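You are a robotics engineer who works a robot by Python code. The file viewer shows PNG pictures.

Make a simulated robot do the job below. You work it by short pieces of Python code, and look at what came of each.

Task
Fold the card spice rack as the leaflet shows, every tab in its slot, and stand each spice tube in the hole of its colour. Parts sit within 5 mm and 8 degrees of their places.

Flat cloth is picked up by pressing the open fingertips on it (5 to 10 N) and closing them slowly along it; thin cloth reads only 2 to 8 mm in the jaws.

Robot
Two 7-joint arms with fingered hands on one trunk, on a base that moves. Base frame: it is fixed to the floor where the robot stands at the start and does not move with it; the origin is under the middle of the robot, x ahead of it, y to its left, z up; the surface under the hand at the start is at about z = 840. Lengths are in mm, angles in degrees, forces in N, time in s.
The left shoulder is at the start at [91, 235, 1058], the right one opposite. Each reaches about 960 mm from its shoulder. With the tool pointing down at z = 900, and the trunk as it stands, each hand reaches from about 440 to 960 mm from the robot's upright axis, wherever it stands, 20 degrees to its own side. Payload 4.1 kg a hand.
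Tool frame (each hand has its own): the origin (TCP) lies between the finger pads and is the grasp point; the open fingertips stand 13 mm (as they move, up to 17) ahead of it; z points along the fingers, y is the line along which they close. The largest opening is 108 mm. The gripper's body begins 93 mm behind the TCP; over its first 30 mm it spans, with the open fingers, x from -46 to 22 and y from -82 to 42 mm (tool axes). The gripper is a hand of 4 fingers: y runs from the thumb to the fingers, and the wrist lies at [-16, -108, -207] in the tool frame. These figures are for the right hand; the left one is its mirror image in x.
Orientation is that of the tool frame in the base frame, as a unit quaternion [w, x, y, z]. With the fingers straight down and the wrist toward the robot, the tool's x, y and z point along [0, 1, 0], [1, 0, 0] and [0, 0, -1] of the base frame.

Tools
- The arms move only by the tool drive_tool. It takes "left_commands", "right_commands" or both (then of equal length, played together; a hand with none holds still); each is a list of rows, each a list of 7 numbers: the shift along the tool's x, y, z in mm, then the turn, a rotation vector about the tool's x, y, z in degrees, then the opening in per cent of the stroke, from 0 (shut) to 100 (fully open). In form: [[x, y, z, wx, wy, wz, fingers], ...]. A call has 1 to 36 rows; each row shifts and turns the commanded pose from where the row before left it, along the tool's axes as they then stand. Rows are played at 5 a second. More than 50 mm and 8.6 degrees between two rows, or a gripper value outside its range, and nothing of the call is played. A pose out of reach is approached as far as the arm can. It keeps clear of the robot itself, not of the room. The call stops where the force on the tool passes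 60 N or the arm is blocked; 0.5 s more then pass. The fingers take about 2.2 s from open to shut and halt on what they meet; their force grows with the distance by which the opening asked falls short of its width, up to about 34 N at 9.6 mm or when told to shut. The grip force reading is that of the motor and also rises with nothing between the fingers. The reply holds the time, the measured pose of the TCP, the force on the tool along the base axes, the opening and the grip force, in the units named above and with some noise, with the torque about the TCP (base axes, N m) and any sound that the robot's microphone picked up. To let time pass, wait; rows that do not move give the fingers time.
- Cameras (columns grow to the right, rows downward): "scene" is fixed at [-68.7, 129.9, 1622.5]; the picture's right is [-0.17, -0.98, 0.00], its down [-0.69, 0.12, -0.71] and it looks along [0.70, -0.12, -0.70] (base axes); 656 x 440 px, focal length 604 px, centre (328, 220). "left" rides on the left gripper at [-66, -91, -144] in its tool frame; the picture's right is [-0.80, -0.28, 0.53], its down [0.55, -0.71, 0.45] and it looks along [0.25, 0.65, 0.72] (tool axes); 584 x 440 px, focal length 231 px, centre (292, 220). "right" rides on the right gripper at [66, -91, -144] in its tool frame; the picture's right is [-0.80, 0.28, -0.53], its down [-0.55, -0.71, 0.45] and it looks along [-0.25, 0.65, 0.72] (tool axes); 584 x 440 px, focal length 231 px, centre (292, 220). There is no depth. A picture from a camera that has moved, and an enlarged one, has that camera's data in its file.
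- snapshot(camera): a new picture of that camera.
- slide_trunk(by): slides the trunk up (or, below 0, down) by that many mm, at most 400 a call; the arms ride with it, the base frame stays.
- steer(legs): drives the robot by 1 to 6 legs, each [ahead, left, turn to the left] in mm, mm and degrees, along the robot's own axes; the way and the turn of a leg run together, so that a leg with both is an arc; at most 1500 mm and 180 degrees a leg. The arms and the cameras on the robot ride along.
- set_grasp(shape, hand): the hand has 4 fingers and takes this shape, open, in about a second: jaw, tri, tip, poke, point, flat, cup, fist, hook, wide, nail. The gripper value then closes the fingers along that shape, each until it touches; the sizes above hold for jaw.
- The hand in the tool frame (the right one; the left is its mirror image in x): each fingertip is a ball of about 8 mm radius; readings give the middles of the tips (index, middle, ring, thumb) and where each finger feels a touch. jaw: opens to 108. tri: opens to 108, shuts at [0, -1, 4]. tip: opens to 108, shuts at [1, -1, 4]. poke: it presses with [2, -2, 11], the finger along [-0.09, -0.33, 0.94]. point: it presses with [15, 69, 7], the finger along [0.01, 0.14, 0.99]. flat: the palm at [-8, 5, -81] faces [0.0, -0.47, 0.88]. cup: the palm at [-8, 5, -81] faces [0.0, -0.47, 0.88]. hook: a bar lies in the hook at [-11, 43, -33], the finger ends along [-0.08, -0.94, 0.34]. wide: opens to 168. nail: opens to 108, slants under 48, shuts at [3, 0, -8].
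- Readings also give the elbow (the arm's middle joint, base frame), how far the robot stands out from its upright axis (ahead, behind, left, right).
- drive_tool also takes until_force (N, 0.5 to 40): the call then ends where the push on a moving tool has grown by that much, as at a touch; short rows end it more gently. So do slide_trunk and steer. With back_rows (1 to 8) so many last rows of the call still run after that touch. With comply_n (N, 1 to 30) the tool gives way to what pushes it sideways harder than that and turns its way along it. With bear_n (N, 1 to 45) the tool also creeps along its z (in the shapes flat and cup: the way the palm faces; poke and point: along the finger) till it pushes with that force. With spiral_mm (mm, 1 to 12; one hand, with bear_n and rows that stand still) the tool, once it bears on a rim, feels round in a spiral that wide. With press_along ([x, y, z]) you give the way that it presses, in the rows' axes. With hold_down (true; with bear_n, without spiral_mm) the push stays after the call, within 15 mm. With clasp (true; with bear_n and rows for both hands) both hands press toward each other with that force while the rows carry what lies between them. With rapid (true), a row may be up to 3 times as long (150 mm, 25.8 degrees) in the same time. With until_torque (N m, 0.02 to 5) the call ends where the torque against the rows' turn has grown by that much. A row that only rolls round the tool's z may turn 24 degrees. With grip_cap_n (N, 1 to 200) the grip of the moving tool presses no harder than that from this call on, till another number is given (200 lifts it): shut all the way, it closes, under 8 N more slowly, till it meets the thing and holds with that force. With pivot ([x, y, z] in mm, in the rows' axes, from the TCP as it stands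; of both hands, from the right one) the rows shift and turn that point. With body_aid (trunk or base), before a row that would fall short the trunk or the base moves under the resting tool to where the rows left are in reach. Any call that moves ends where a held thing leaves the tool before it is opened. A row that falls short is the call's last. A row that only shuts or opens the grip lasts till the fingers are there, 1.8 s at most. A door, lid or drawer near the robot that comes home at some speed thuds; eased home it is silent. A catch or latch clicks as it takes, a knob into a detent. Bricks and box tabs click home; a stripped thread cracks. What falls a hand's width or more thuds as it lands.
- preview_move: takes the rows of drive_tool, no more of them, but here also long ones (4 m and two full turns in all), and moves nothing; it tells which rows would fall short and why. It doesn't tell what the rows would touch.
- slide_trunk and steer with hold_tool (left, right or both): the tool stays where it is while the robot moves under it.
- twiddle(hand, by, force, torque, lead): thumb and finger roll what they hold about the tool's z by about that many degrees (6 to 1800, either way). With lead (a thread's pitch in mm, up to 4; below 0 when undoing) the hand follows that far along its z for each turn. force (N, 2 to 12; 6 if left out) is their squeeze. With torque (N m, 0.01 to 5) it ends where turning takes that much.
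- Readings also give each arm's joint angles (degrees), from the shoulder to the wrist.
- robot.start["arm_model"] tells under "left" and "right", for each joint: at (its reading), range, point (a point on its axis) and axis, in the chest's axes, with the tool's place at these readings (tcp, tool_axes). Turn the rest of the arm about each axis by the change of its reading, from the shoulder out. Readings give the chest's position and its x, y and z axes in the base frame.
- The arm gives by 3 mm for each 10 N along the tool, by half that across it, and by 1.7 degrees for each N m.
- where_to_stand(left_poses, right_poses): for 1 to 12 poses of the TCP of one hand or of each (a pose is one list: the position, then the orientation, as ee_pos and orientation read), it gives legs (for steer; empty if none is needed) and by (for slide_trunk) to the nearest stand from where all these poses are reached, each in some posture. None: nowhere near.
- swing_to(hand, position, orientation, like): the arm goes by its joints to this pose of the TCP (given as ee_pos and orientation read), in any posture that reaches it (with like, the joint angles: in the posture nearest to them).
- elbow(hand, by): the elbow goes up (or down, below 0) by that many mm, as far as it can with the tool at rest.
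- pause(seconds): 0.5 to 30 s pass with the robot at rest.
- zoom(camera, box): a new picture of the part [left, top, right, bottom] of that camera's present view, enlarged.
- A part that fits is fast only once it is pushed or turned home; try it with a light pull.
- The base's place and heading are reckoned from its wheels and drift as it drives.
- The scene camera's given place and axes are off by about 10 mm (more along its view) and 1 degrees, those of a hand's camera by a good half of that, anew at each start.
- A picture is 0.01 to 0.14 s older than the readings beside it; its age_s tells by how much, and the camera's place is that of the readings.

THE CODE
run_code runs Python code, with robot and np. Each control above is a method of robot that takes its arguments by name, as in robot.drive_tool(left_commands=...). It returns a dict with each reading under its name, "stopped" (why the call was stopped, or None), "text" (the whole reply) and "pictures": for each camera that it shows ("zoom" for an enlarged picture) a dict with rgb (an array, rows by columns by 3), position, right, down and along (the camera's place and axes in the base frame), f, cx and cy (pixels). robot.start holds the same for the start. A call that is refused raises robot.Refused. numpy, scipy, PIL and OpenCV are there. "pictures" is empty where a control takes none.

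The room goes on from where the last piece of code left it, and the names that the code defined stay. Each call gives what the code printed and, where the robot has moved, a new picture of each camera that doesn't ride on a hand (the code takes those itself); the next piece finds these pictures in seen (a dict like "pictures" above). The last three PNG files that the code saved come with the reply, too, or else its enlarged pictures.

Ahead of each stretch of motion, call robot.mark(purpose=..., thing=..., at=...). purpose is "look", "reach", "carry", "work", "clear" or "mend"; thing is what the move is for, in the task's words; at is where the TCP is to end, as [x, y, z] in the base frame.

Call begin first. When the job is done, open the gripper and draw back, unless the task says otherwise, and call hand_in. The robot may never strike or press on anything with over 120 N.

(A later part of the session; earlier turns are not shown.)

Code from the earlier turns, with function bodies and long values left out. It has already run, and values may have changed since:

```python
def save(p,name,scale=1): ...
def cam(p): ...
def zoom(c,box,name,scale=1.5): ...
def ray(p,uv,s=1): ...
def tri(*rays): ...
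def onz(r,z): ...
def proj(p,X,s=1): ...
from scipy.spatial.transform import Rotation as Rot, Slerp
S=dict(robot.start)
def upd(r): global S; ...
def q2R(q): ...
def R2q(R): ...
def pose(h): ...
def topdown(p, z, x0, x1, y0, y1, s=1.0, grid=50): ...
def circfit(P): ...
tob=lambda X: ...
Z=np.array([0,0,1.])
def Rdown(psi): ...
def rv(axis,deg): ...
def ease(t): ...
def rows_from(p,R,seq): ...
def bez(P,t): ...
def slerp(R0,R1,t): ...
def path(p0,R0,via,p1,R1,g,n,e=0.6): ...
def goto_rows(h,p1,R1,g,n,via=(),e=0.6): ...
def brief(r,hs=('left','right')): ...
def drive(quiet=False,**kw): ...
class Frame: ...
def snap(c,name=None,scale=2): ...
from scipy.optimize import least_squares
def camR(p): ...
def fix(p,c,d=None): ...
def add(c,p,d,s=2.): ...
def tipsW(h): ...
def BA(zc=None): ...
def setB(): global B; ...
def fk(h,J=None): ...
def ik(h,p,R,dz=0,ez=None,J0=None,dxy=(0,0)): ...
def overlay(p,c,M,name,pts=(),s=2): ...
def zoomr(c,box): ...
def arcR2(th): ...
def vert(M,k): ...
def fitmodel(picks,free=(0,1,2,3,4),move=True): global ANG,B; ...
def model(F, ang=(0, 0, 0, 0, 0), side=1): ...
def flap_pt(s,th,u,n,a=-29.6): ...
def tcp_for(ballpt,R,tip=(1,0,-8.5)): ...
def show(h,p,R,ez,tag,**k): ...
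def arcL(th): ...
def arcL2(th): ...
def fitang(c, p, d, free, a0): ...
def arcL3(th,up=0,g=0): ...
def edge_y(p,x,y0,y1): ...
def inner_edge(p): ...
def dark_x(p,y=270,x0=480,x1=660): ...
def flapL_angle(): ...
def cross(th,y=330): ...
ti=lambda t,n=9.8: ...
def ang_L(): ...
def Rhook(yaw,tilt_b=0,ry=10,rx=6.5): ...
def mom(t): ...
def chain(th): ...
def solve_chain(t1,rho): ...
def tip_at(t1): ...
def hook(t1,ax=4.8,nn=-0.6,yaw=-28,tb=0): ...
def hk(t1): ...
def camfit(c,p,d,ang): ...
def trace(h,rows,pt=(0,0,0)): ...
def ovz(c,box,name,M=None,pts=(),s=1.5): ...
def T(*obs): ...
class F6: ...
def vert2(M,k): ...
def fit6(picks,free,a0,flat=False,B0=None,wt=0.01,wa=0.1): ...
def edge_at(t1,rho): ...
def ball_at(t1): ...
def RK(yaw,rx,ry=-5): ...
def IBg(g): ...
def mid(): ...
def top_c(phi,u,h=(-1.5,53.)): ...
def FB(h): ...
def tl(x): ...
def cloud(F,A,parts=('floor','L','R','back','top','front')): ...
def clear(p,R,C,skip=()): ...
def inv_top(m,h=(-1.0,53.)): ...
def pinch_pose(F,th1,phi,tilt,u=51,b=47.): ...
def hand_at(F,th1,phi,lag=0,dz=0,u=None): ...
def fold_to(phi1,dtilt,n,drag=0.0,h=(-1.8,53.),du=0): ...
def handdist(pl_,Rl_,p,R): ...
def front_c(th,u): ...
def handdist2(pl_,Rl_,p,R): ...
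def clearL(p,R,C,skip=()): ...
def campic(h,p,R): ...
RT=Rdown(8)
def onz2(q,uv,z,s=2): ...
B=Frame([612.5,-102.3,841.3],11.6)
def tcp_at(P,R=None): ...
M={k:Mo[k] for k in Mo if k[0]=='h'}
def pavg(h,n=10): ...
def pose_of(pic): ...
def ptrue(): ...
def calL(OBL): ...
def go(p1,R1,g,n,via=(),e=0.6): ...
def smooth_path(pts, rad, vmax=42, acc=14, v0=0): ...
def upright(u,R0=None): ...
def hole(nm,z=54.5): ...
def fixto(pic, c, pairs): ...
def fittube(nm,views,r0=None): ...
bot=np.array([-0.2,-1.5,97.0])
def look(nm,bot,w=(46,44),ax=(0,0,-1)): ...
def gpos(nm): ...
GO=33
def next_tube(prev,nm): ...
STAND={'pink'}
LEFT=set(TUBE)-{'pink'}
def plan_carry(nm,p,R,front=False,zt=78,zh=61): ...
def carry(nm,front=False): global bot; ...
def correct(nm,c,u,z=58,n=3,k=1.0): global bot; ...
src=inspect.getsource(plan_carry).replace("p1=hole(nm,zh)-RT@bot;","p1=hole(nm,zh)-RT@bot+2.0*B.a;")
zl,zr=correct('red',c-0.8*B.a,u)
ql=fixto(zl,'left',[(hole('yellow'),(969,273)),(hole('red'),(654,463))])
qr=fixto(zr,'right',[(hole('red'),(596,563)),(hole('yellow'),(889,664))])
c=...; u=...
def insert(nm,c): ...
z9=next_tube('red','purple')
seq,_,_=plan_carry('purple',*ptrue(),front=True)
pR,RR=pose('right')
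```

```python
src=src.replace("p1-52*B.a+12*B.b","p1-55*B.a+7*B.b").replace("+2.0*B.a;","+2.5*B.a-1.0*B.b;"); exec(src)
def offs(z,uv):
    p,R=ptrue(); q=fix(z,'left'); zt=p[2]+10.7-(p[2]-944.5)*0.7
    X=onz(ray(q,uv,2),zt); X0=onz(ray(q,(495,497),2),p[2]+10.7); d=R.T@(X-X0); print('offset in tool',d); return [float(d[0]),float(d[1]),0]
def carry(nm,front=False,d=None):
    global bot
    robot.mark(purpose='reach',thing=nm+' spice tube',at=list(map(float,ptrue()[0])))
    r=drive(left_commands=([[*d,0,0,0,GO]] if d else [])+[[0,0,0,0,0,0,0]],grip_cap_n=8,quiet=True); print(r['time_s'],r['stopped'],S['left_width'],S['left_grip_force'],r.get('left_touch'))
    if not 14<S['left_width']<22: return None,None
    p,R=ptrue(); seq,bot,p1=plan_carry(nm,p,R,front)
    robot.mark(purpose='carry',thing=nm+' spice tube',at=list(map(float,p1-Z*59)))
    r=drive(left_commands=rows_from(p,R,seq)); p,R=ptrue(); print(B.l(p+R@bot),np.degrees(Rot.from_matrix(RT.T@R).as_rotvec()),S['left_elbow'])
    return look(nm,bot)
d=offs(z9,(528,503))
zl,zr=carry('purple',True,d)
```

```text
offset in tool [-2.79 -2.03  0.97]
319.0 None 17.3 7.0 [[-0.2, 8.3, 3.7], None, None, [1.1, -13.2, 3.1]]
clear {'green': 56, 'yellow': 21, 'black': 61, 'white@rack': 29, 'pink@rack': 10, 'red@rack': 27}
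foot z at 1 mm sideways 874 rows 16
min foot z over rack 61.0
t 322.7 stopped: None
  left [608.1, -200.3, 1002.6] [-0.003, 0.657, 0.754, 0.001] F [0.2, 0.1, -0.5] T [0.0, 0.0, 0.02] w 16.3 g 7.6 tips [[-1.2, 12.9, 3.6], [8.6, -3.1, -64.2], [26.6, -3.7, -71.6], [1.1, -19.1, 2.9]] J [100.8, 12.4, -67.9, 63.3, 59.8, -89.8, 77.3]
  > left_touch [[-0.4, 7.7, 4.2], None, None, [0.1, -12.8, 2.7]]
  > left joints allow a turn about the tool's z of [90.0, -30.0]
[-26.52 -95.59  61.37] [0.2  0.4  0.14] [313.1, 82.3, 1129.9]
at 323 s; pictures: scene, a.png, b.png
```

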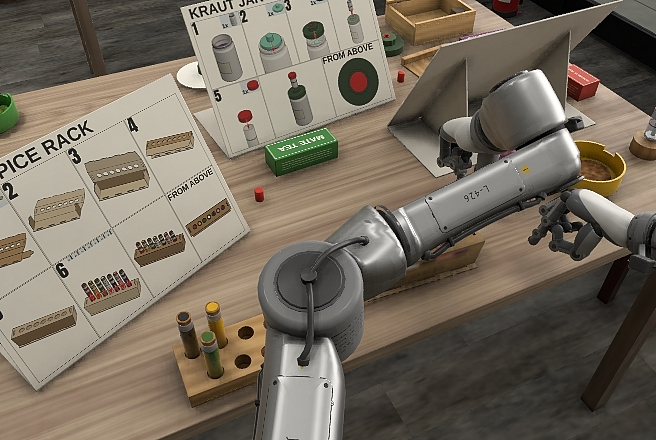

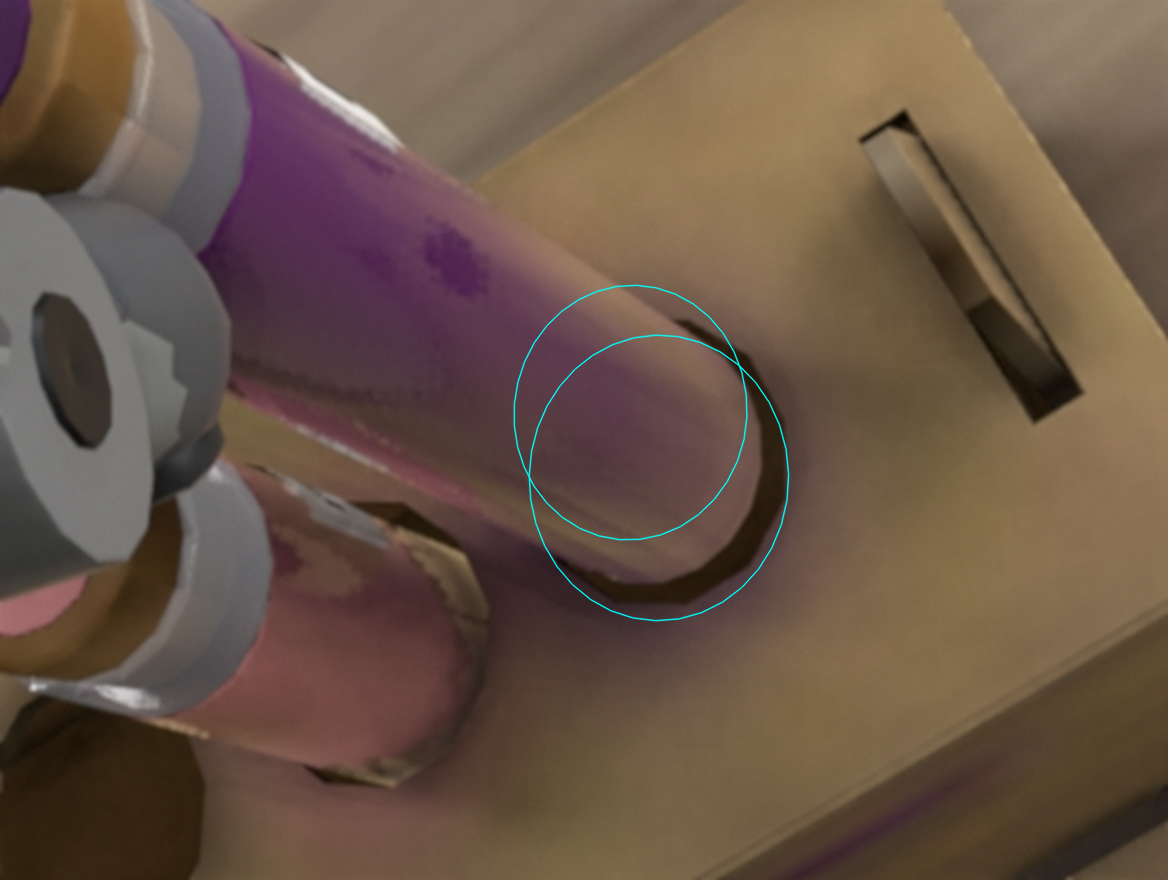

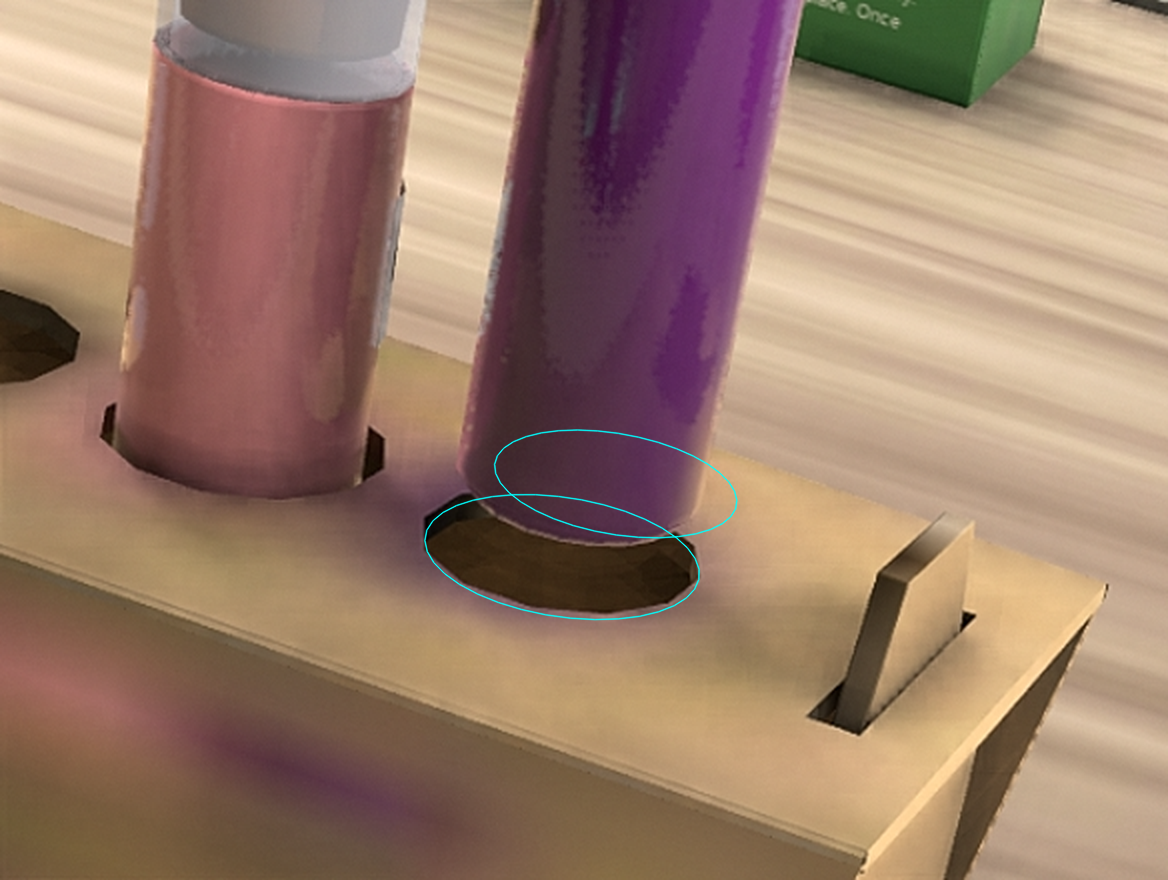

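```python
ql=fixto(zl,'left',[(hole('purple'),(656,461))])
qr=fixto(zr,'right',[(hole('purple'),(560,552)),(hole('pink'),(242,441))])
c,u,r_=fittube('purple',[(ql,[(213,15),(473,188),(678,322),(228,387),(470,512)],[(725,355),(750,392),(762,440),(758,485),(735,538),(700,567),(660,582),(615,581)]),
 (qr,[(537,0),(498,220),(460,450),(800,0),(752,250),(700,495)],[(467,482),(490,508),(530,528),(580,541),(630,543),(675,529)])],10.4)
```

```text
left px shift [  0.12 -13.91] [array([0., 0.])]
right px shift [-4.3  -2.75] [array([-0., -0.]), array([0., 0.])]
foot da,db,z [-1.56 -1.37 61.63] lean a,b deg [3.98 0.33] r 10.38065657569972 res [ 0.23  0.15  0.22 -0.13  0.18  0.19  0.04 -0.04 -0.06  0.12 -0.02 -0.01  0.11  0.13  0.11 -0.13 -0.44 -0.12 -0.2  -0.58 -0.29  0.09  0.33  0.12 -0.49 -0.06]
at 323 s; pictures: none, as the robot has not moved
```

```python
def fit2(nm,hl,hr,sl_,rl_,sr_,rr_):
    ql=fix(zl,'left'); dl=np.mean([hole(k)-onz(ray(ql,uv,2),hole(k)[2]) for k,uv in hl.items()],0); ql['position']=ql['position']+dl
    qr=fixto(zr,'right',[(hole(k),uv) for k,uv in hr.items()])
    p,R=ptrue(); tt=S['left_fingertips']; tc=S['left_touch']; pin=p+dl+R@((np.array(tt[0])+tt[3]+tc[0]+tc[3])/4)
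    def un(x): return hole(nm,x[2])+x[0]*B.a+x[1]*B.b, (Z+x[3]*B.a+x[4]*B.b)/np.linalg.norm([1,x[3],x[4]])
    def res(x):
        c,u=un(x); o=[]
        for q,side,rim in((ql,sl_,rl_),(qr,sr_,rr_)):
            for uv in side:
                o_,d=ray(q,uv,2); n=np.cross(d,u); o.append(abs((c-o_)@n)/np.linalg.norm(n)-10.4)
            for uv in rim:
                o_,d=ray(q,uv,2); X=o_+d*((c-o_)@u)/(d@u); o.append((np.linalg.norm(X-c)-10.4)*(0.4+0.6*abs(d@u)))
        e=pin-c; e=e-u*(e@u); return np.r_[o,.5*e[:2]]
    s=least_squares(res,[0,0,64,0,0]); x=s.x; c,u=un(x)
    print('hand shift',dl@B.a,dl@B.b,'foot da,db,z',x[:3],'lean a,b',np.degrees(x[3:5]),'len',(pin-c)@u,'res',s.fun); return c,u
c,u=fit2('purple',{'purple':(656,461)},{'purple':(560,552),'pink':(242,441)},[(213,15),(473,188),(678,322),(228,387),(470,512)],[(725,355),(750,392),(762,440),(758,485),(735,538),(700,567),(660,582),(615,581)],
 [(537,0),(498,220),(460,450),(800,0),(752,250),(700,495)],[(467,482),(490,508),(530,528),(580,541),(630,543),(675,529)])
```

```text
right px shift [-4.3  -2.75] [array([-0., -0.]), array([0., 0.])]
hand shift -0.9750452864862393 0.5943259756092025 foot da,db,z [-1.57 -1.38 62.01] lean a,b [ 1.98 -0.58] len 94.83199900774157 res [ 0.14  0.09  0.21 -0.44  0.07  0.21  0.06 -0.04 -0.08  0.11  0.    0.04  0.15  0.09  0.08 -0.16 -0.58 -0.2  -0.22 -0.51 -0.21  0.08  0.27  0.13 -0.39 -0.18  0.03]
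at 323 s; pictures: none, as the robot has not moved
```

```python
zl,zr=correct('purple',c,u,z=57.5,n=2)
```

```text
t 324.1 stopped: None
  left [606.0, -198.5, 997.2] [0.011, 0.652, 0.758, 0.009] F [-0.4, 0.3, -0.5] T [0.02, -0.01, -0.03] w 16.3 g 7.7 tips [[-1.2, 12.9, 3.6], [8.6, -3.1, -64.2], [26.6, -3.7, -71.6], [1.1, -19.1, 2.9]] J [99.6, 13.6, -68.4, 67.2, 57.6, -90.0, 80.2]
  > left_touch [[-1.1, 7.5, 3.3], None, None, [1.1, -11.8, 2.0]]
  > left joints allow a turn about the tool's z of [90.0, -40.0]
[-31.26 -92.91  57.85]
at 324 s; pictures: scene, a.png, b.png
```

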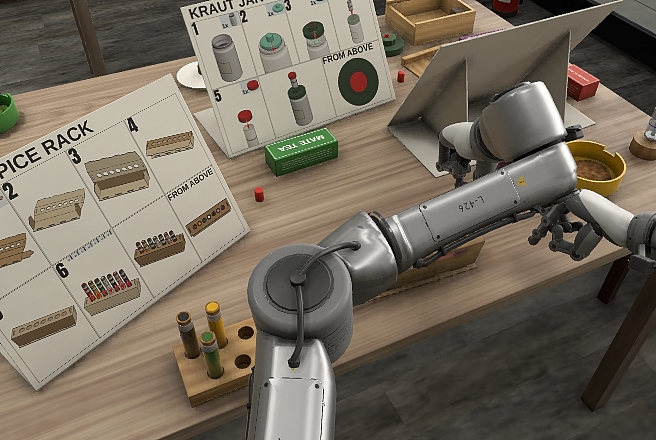

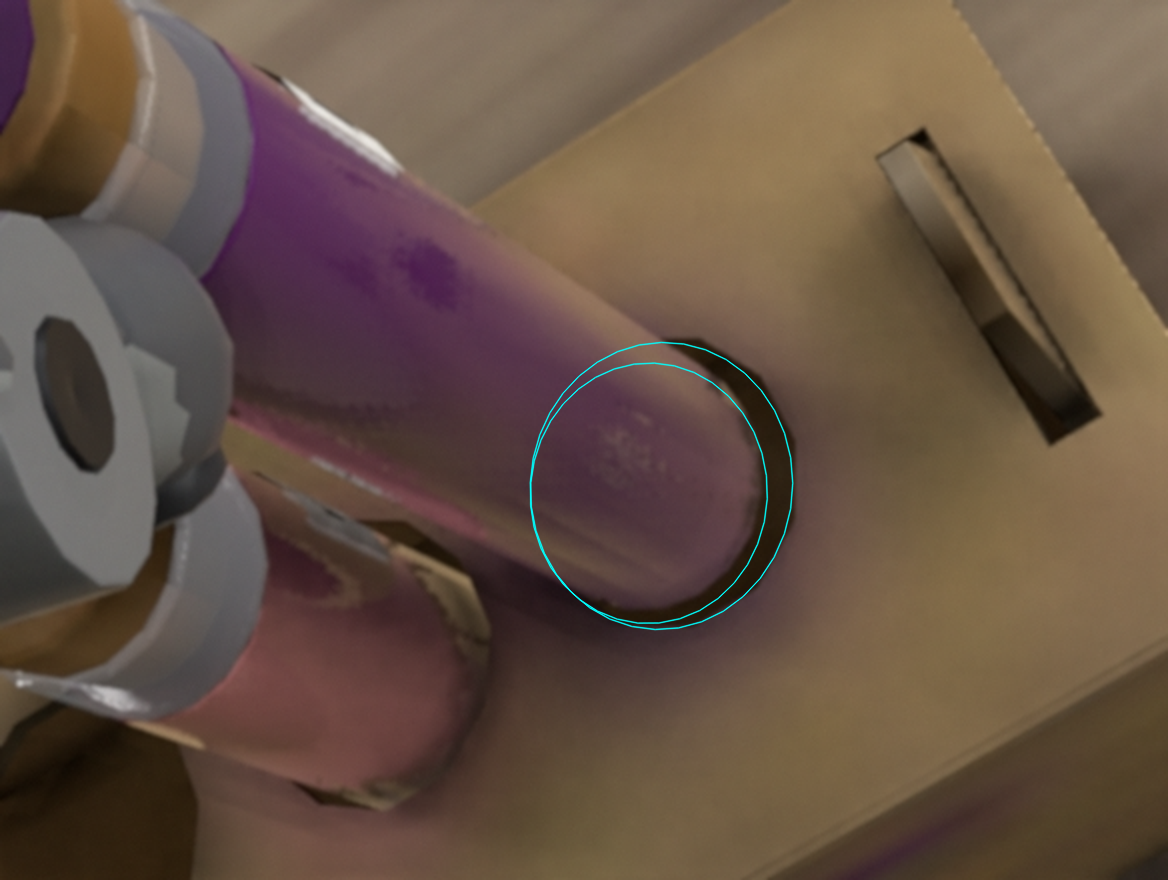

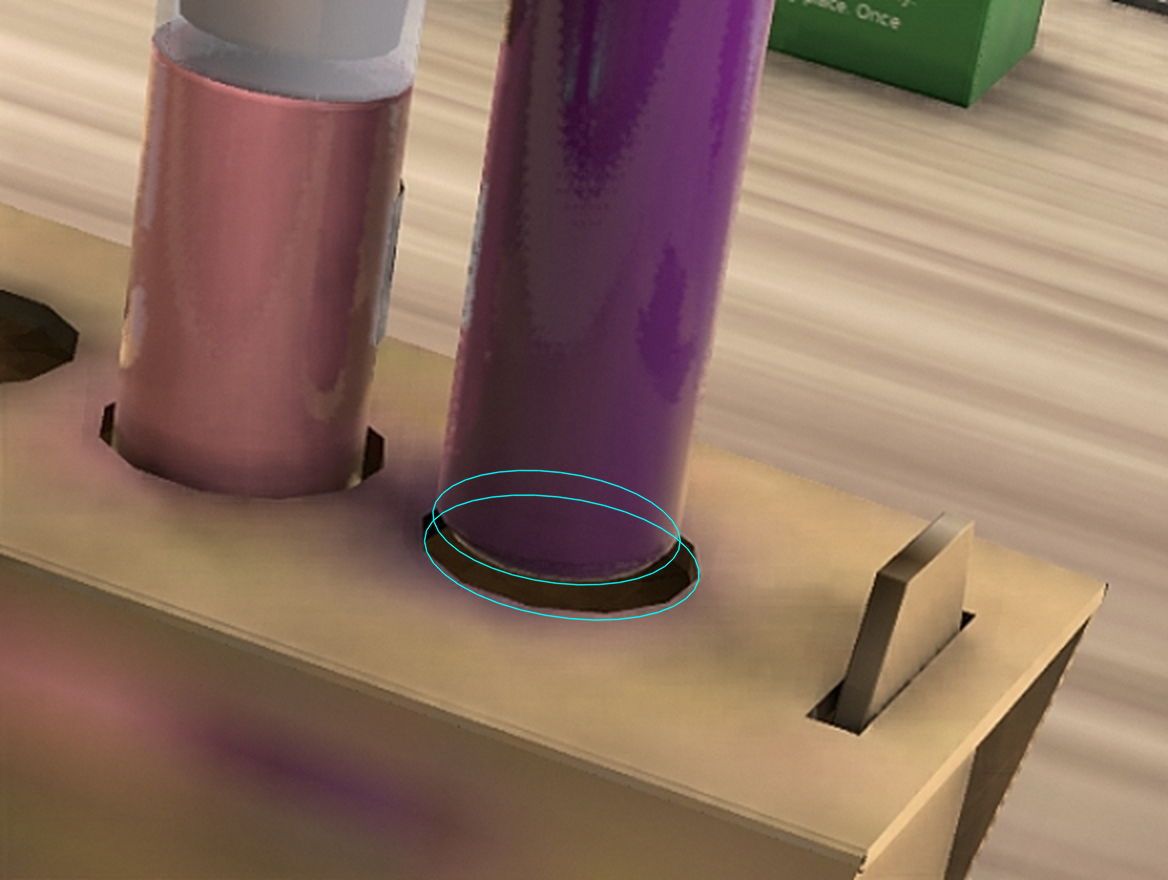

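```python
c,u=fit2('purple',{'purple':(663,481)},{'purple':(560,552),'pink':(242,441)},[(215,37),(470,212),(665,341),(232,413),(480,542)],[(715,380),(742,415),(757,465),(753,515),(730,565),(695,597),(655,610),(615,609)],
 [(512,0),(475,250),(440,490),(772,0),(728,260),(682,520)],[(446,522),(470,547),(510,566),(560,577),(610,577),(655,564)])
if np.linalg.norm((hole('purple')-c)[:2])<2.6 and np.degrees(np.arccos(u[2]))<1.5: dn_,L=insert('purple',c)
```

```text
right px shift [-3.94 -3.22] [array([-0., -0.]), array([0., 0.])]
hand shift 0.09941343445425878 0.4327159362446643 foot da,db,z [ 0.03  0.84 57.36] lean a,b [ 0.1  -0.33] len 95.76441808790912 res [ 0.12 -0.01  0.19 -0.34  0.06 -0.12 -0.21 -0.22 -0.18  0.04  0.21  0.2   0.29 -0.08 -0.21 -0.38 -0.55 -0.12  0.17 -0.45 -0.17  0.09  0.2   0.08 -0.08 -0.2   0.1 ]
shift -0.026362871283834414 -0.8379564850564047 depth 55.3598537626126
t 327.8 stopped: stopped in row 16 (left hand): the force on the tool changed by as much as was asked; the commanded pose now lies on the row's line, as far along as the tool got
  left [605.1, -198.6, 944.7] [0.011, 0.652, 0.758, 0.009] F [-0.3, 0.0, 0.7] T [0.01, -0.01, -0.01] w 16.4 g 8.4 tips [[-1.2, 12.9, 3.6], [8.6, -3.1, -64.2], [26.6, -3.7, -71.6], [0.7, -17.6, 3.3]] J [95.4, 13.6, -71.2, 70.2, 54.7, -87.7, 83.7]
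  > left_touch [[-0.6, 7.6, 4.1], None, None, [1.7, -11.5, 3.2]]
  > left joints allow a turn about the tool's z of [100.0, -40.0]
  > stopped in row 16 (left hand) the force on the tool changed by as much as was asked; the commanded pose now lies on the row's line, as far along as the tool got
went down 53.4343138559251
at 328 s; pictures: scene, c.png
```

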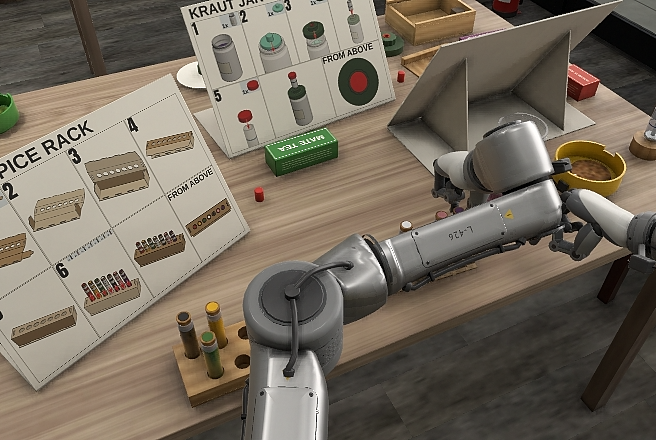

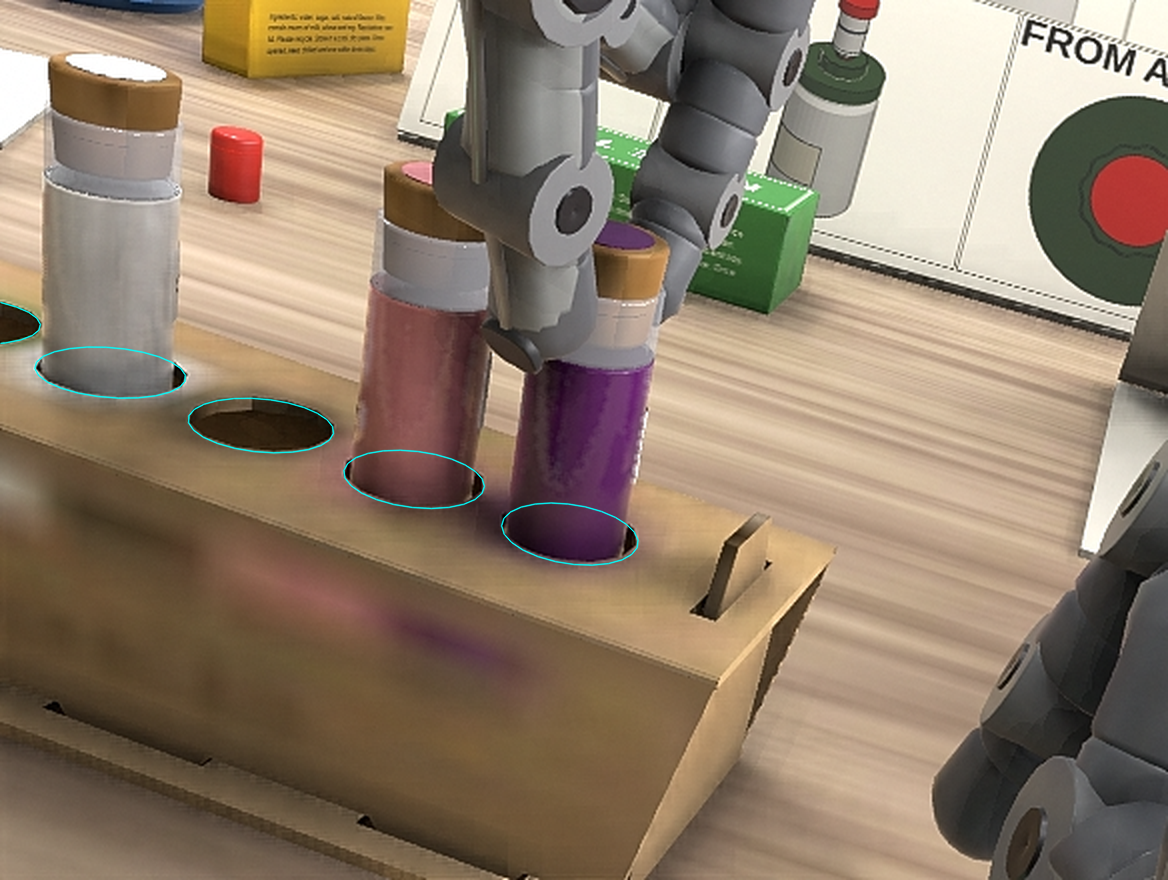

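```python
STAND.add('purple'); LEFT.discard('purple'); GOFF=np.array([3.2,0.2,-9.3])
z9=next_tube('purple','green')
z4=ovz('scene',[305,180,500,320],'a.png',M=M,s=2)
seq,_,_=plan_carry('green',*ptrue(),front=True)
```

```text
329.5 None 35.5
t 333.5 stopped: None
  left [427.6, 204.8, 944.5] [-0.001, 0.656, 0.755, -0.001] F [-0.5, -0.3, -0.1] T [-0.01, -0.02, -0.03] w 35.4 g 0.0 tips [[-0.1, 26.4, 5.1], [8.4, -3.6, -51.2], [27.5, -7.8, -60.5], [1.8, -25.5, 3.1]] J [66.5, 78.0, -51.7, 136.0, 63.2, -87.7, 80.7]
  > left joints allow a turn about the tool's z of [240.0, -90.0]
[-1.04  0.28 -1.63] [135.8, 492.6, 1088.0]
clear {'yellow': 22, 'black': 28, 'white@rack': 9, 'pink@rack': 71, 'red@rack': 36, 'purple@rack': 102}
foot z at 1 mm sideways 873 rows 14
min foot z over rack 61.0
at 333 s; pictures: scene, b.png, a.png
```

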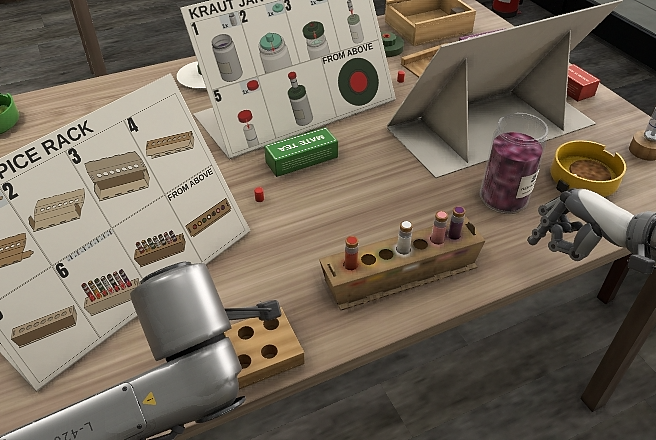

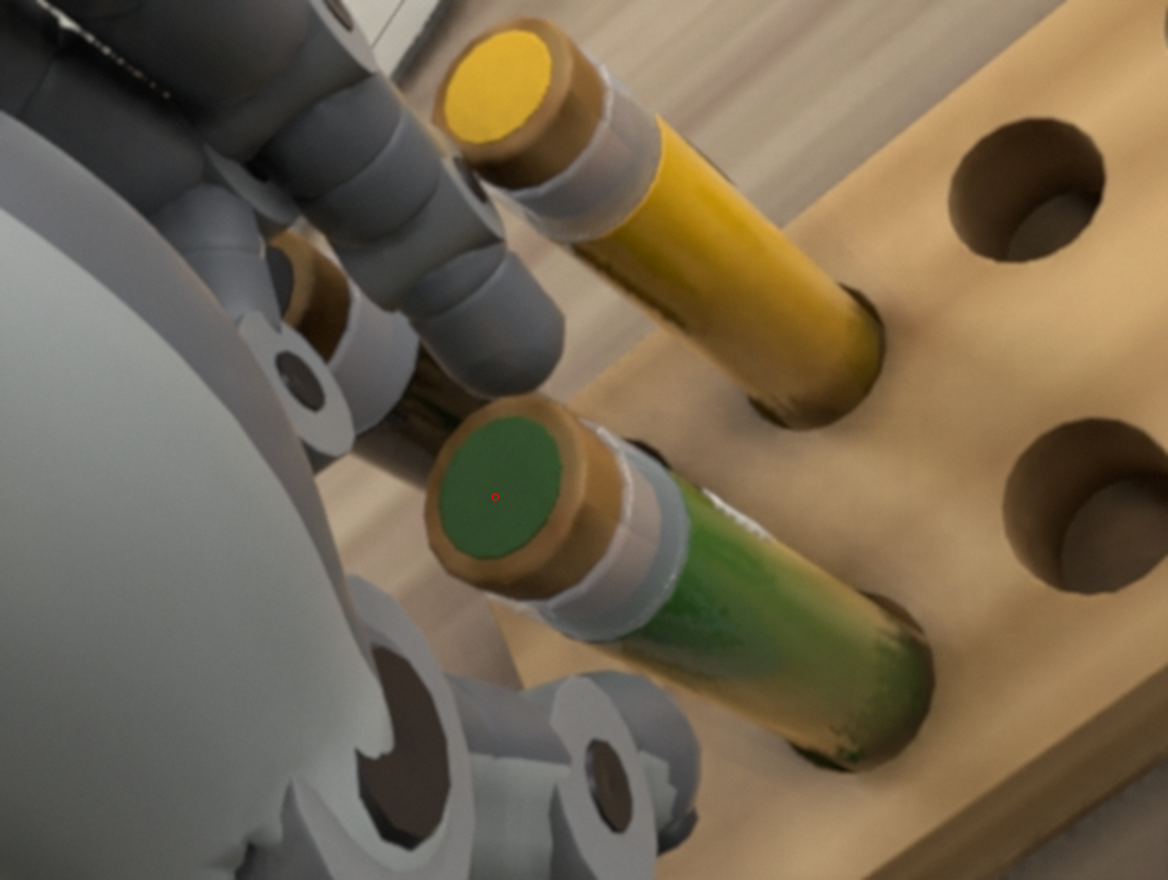

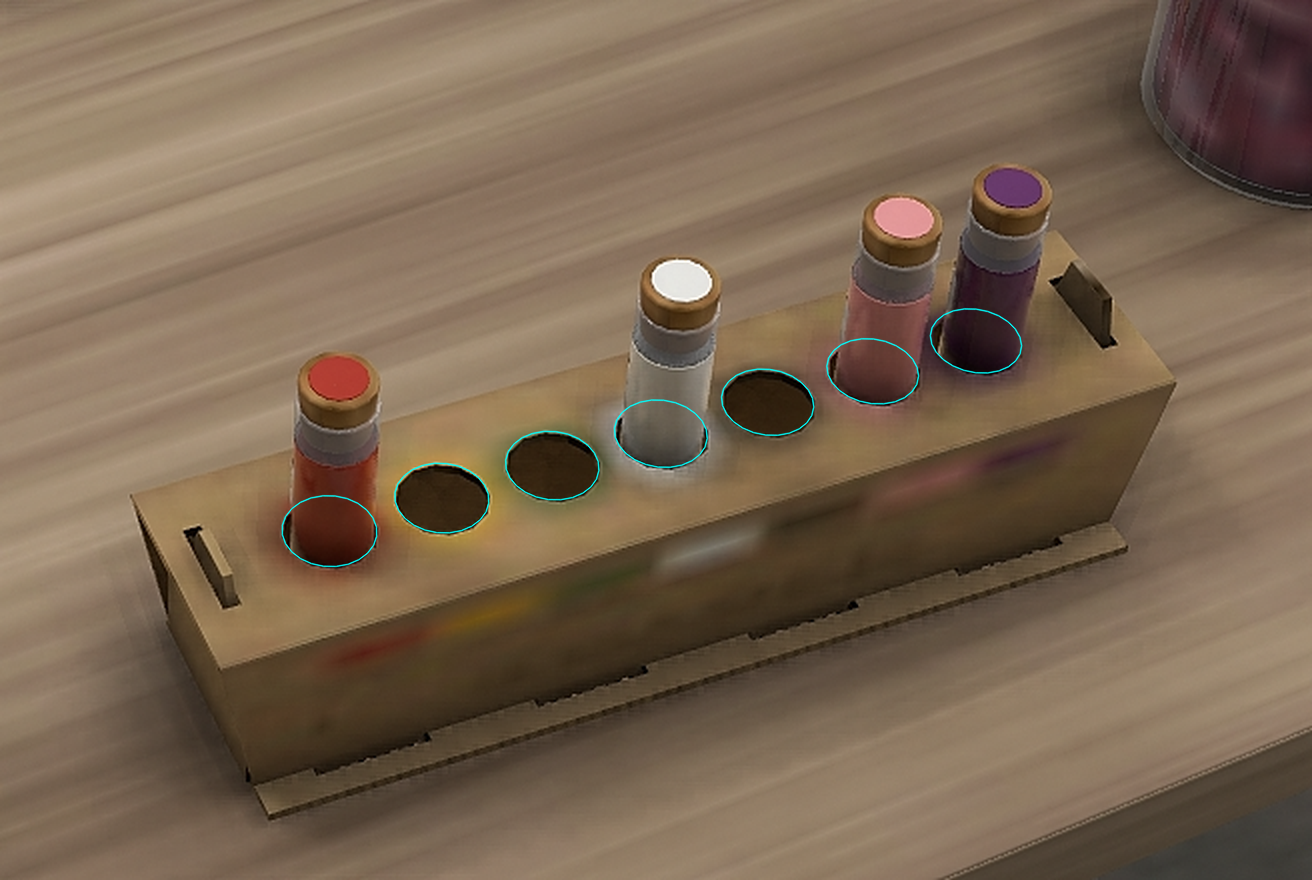

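```python
VB=30
src=src.replace("p1-55*B.a+7*B.b","p1-55*B.a+VB*B.b").replace("+2.5*B.a-1.0*B.b;","+3.0*B.a;"); exec(src)
seq,_,_=plan_carry('green',*ptrue(),front=True)
zl,zr=carry('green',True)
```

```text
clear {'yellow': 22, 'black': 28, 'white@rack': 10, 'pink@rack': 72, 'red@rack': 28, 'purple@rack': 103}
foot z at 1 mm sideways 874 rows 14
min foot z over rack 61.0
335.2 None 16.9 8.3 [[-1.6, 7.8, 3.6], None, None, [0.6, -11.1, 3.8]]
clear {'yellow': 22, 'black': 28, 'white@rack': 10, 'pink@rack': 72, 'red@rack': 28, 'purple@rack': 103}
foot z at 1 mm sideways 874 rows 14
min foot z over rack 61.0
t 339.2 stopped: None
  left [582.2, -75.0, 1003.4] [-0.001, 0.655, 0.756, 0.002] F [0.8, 0.6, -0.1] T [-0.01, 0.01, 0.01] w 16.7 g 8.0 tips [[-0.5, 14.3, 3.6], [8.2, -3.4, -64.0], [27.2, -4.1, -70.9], [1.0, -17.9, 2.9]] J [92.7, 31.7, -64.4, 90.2, 59.5, -95.1, 81.1]
  > left_touch [[-0.7, 9.0, 4.4], None, None, [0.0, -11.5, 3.0]]
  > left joints allow a turn about the tool's z of [120.0, -80.0]
[-25.5   32.59  61.98] [-0.17  0.16 -0.07] [317.2, 219.2, 1118.5]
at 339 s; pictures: scene, a.png, b.png
```

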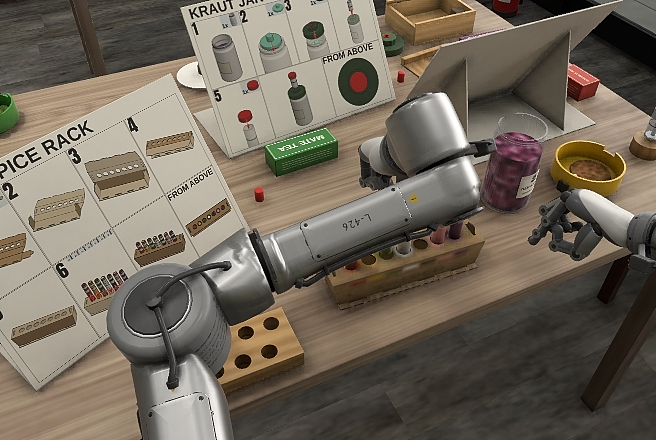

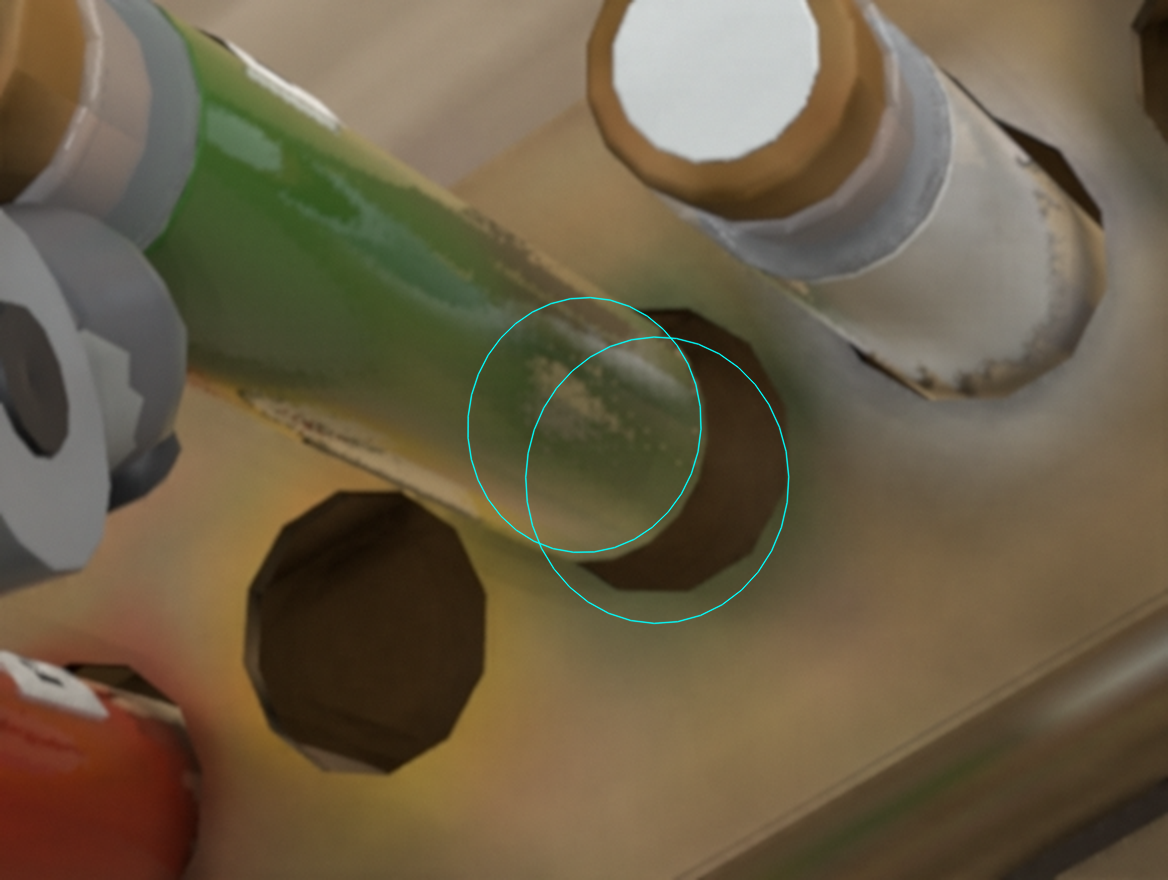

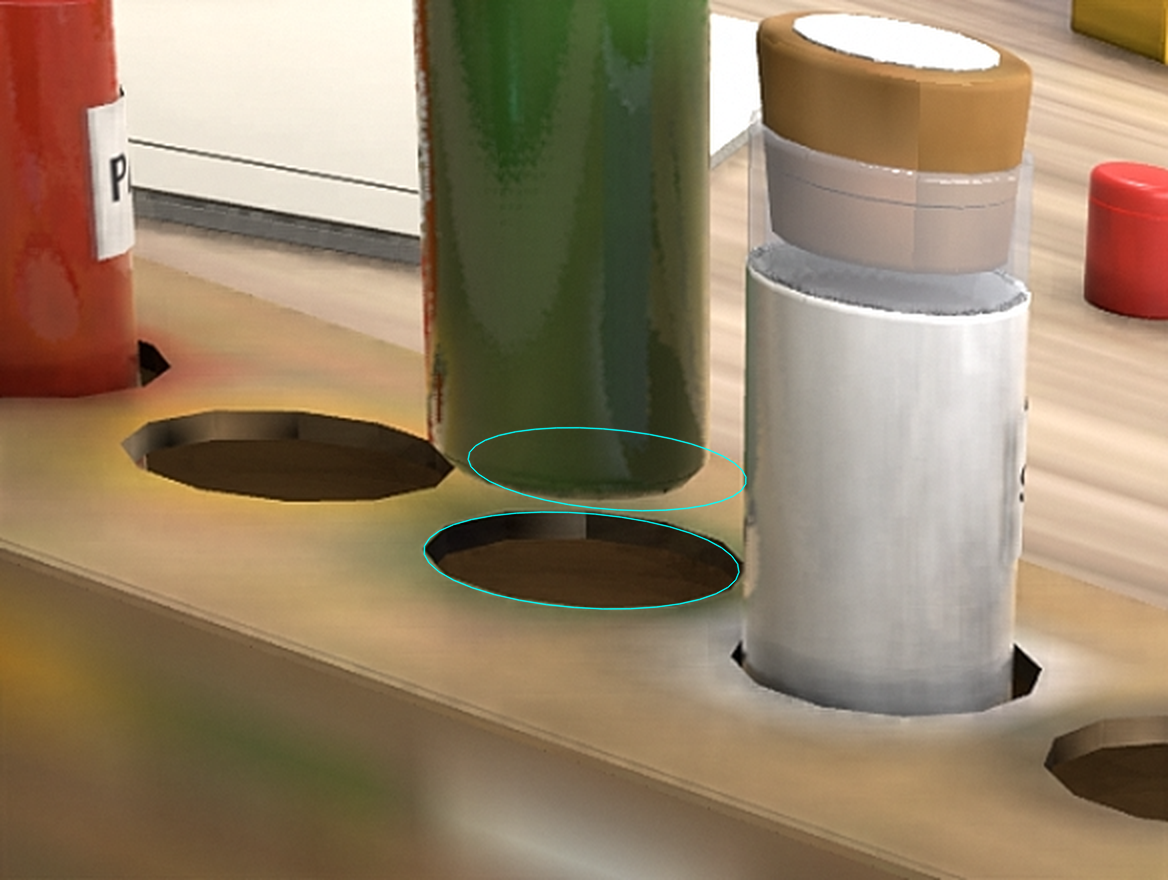

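```python
c,u=fit2('green',{'green':(658,450),'yellow':(366,632)},{'green':(584,560),'yellow':(288,456)},[(160,5),(450,195),(625,305),(188,375),(470,515)],[(670,335),(693,370),(706,420),(702,465),(682,512),(650,545),(610,560),(575,562)],
 [(415,0),(422,230),(429,430),(709,0),(709,220),(708,440)],[(445,457),(480,475),(530,488),(580,493),(640,492),(685,478)])
if np.linalg.norm((hole('green')-c)[:2])<6 and np.degrees(np.arccos(u[2]))<4: zl,zr=correct('green',c,u,z=57.5,n=2)
```

```text
right px shift [-0.38  0.94] [array([-1., -0.]), array([1., 0.])]
hand shift -1.8869979494704676 1.4377339686716433 foot da,db,z [ 0.79  2.21 64.09] lean a,b [1.   0.04] len 92.58634132554046 res [ 0.03 -0.15  0.04 -0.64 -0.15  0.13 -0.06 -0.11 -0.11  0.05  0.19  0.08  0.12  0.11 -0.06 -0.28 -0.4  -0.13  0.07 -0.34 -0.06  0.21  0.14  0.02 -0.46 -0.15  0.25]
t 340.1 stopped: None
  left [579.8, -77.4, 996.0] [0.005, 0.655, 0.755, 0.005] F [-0.1, 0.0, -1.4] T [0.01, 0.03, 0.0] w 16.7 g 7.8 tips [[-0.5, 14.3, 3.6], [8.2, -3.4, -64.0], [27.2, -4.1, -70.9], [1.0, -17.9, 2.9]] J [92.9, 32.3, -65.9, 91.7, 59.3, -94.3, 82.8]
  > left_touch [[-0.8, 8.8, 4.7], None, None, [0.4, -11.9, 2.6]]
  > left joints allow a turn about the tool's z of [120.0, -80.0]
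[-30.49  31.91  56.89]
at 340 s; pictures: scene, a.png, b.png
```

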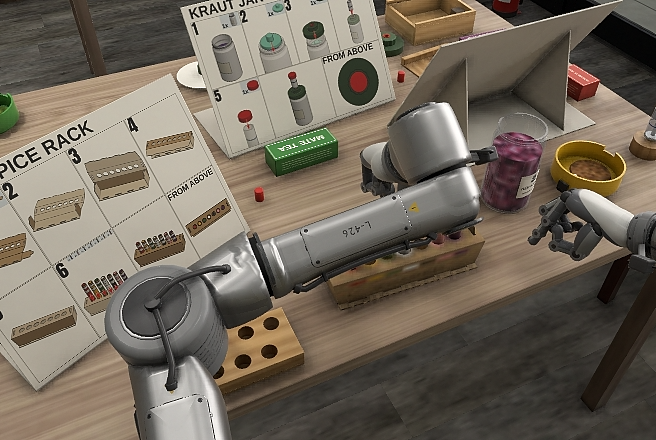

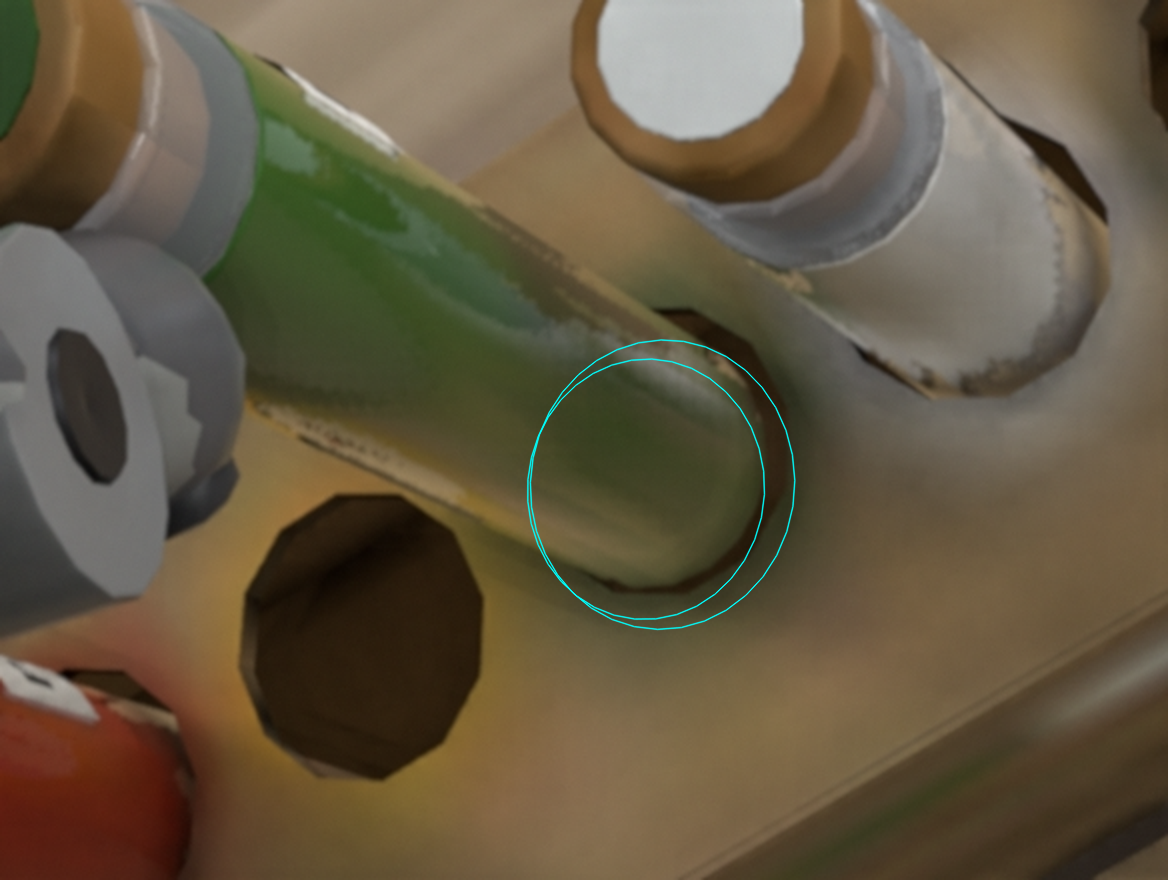

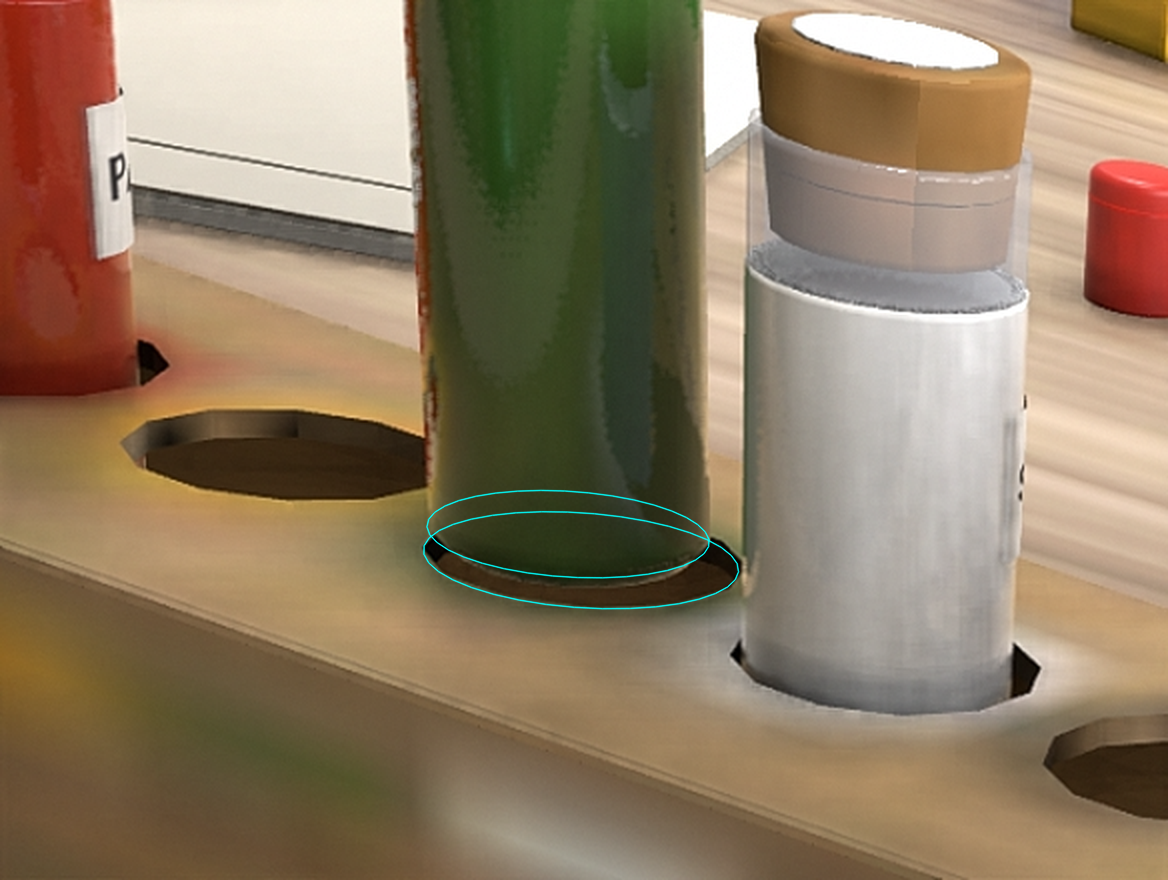

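```python
c,u=fit2('green',{'green':(658,451),'yellow':(362,637)},{'green':(583,559),'yellow':(287,454)},[(216,30),(470,191),(655,308),(247,400),(470,513)],[(720,355),(748,385),(767,430),(765,480),(745,530),(712,565),(675,585),(635,588)],
 [(404,0),(418,250),(430,505),(703,0),(707,260),(710,525)],[(447,548),(480,565),(530,578),(580,582),(640,579),(688,563)])
if np.linalg.norm((hole('green')-c)[:2])<2.6 and np.degrees(np.arccos(u[2]))<1.5: dn_,L=insert('green',c)
```

```text
right px shift [-0.98 -0.3 ] [array([-1.,  0.]), array([ 1., -0.])]
hand shift -2.349413280274468 1.0962029915793043 foot da,db,z [-0.9   0.33 56.59] lean a,b [0.1  0.26] len 92.9380088018946 res [ 0.01  0.12  0.24 -0.71 -0.1  -0.09 -0.03  0.1  -0.08 -0.1  -0.07  0.15  0.2   0.3   0.01 -0.15 -0.41 -0.13  0.1  -0.25 -0.05  0.23  0.14 -0.04 -0.41 -0.14  0.35]
shift 0.9014955232569842 -0.3273758899978366 depth 54.59406768393626
t 343.9 stopped: stopped in row 16 (left hand): the force on the tool changed by as much as was asked; the commanded pose now lies on the row's line, as far along as the tool got
  left [582.1, -77.3, 942.3] [0.005, 0.655, 0.755, 0.005] F [0.2, -0.8, 0.8] T [-0.04, 0.02, 0.0] w 16.7 g 8.1 tips [[-0.5, 14.3, 3.6], [8.2, -3.4, -64.0], [27.2, -4.1, -70.9], [1.0, -17.9, 2.9]] J [88.3, 31.5, -67.8, 93.3, 54.9, -92.0, 84.8]
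  > left_touch [[-1.1, 9.3, 4.5], None, None, [0.5, -12.2, 3.2]]
  > left joints allow a turn about the tool's z of [130.0, -90.0]
  > stopped in row 16 (left hand) the force on the tool changed by as much as was asked; the commanded pose now lies on the row's line, as far along as the tool got
went down 52.30092767599149
at 344 s; pictures: scene, c.png
```

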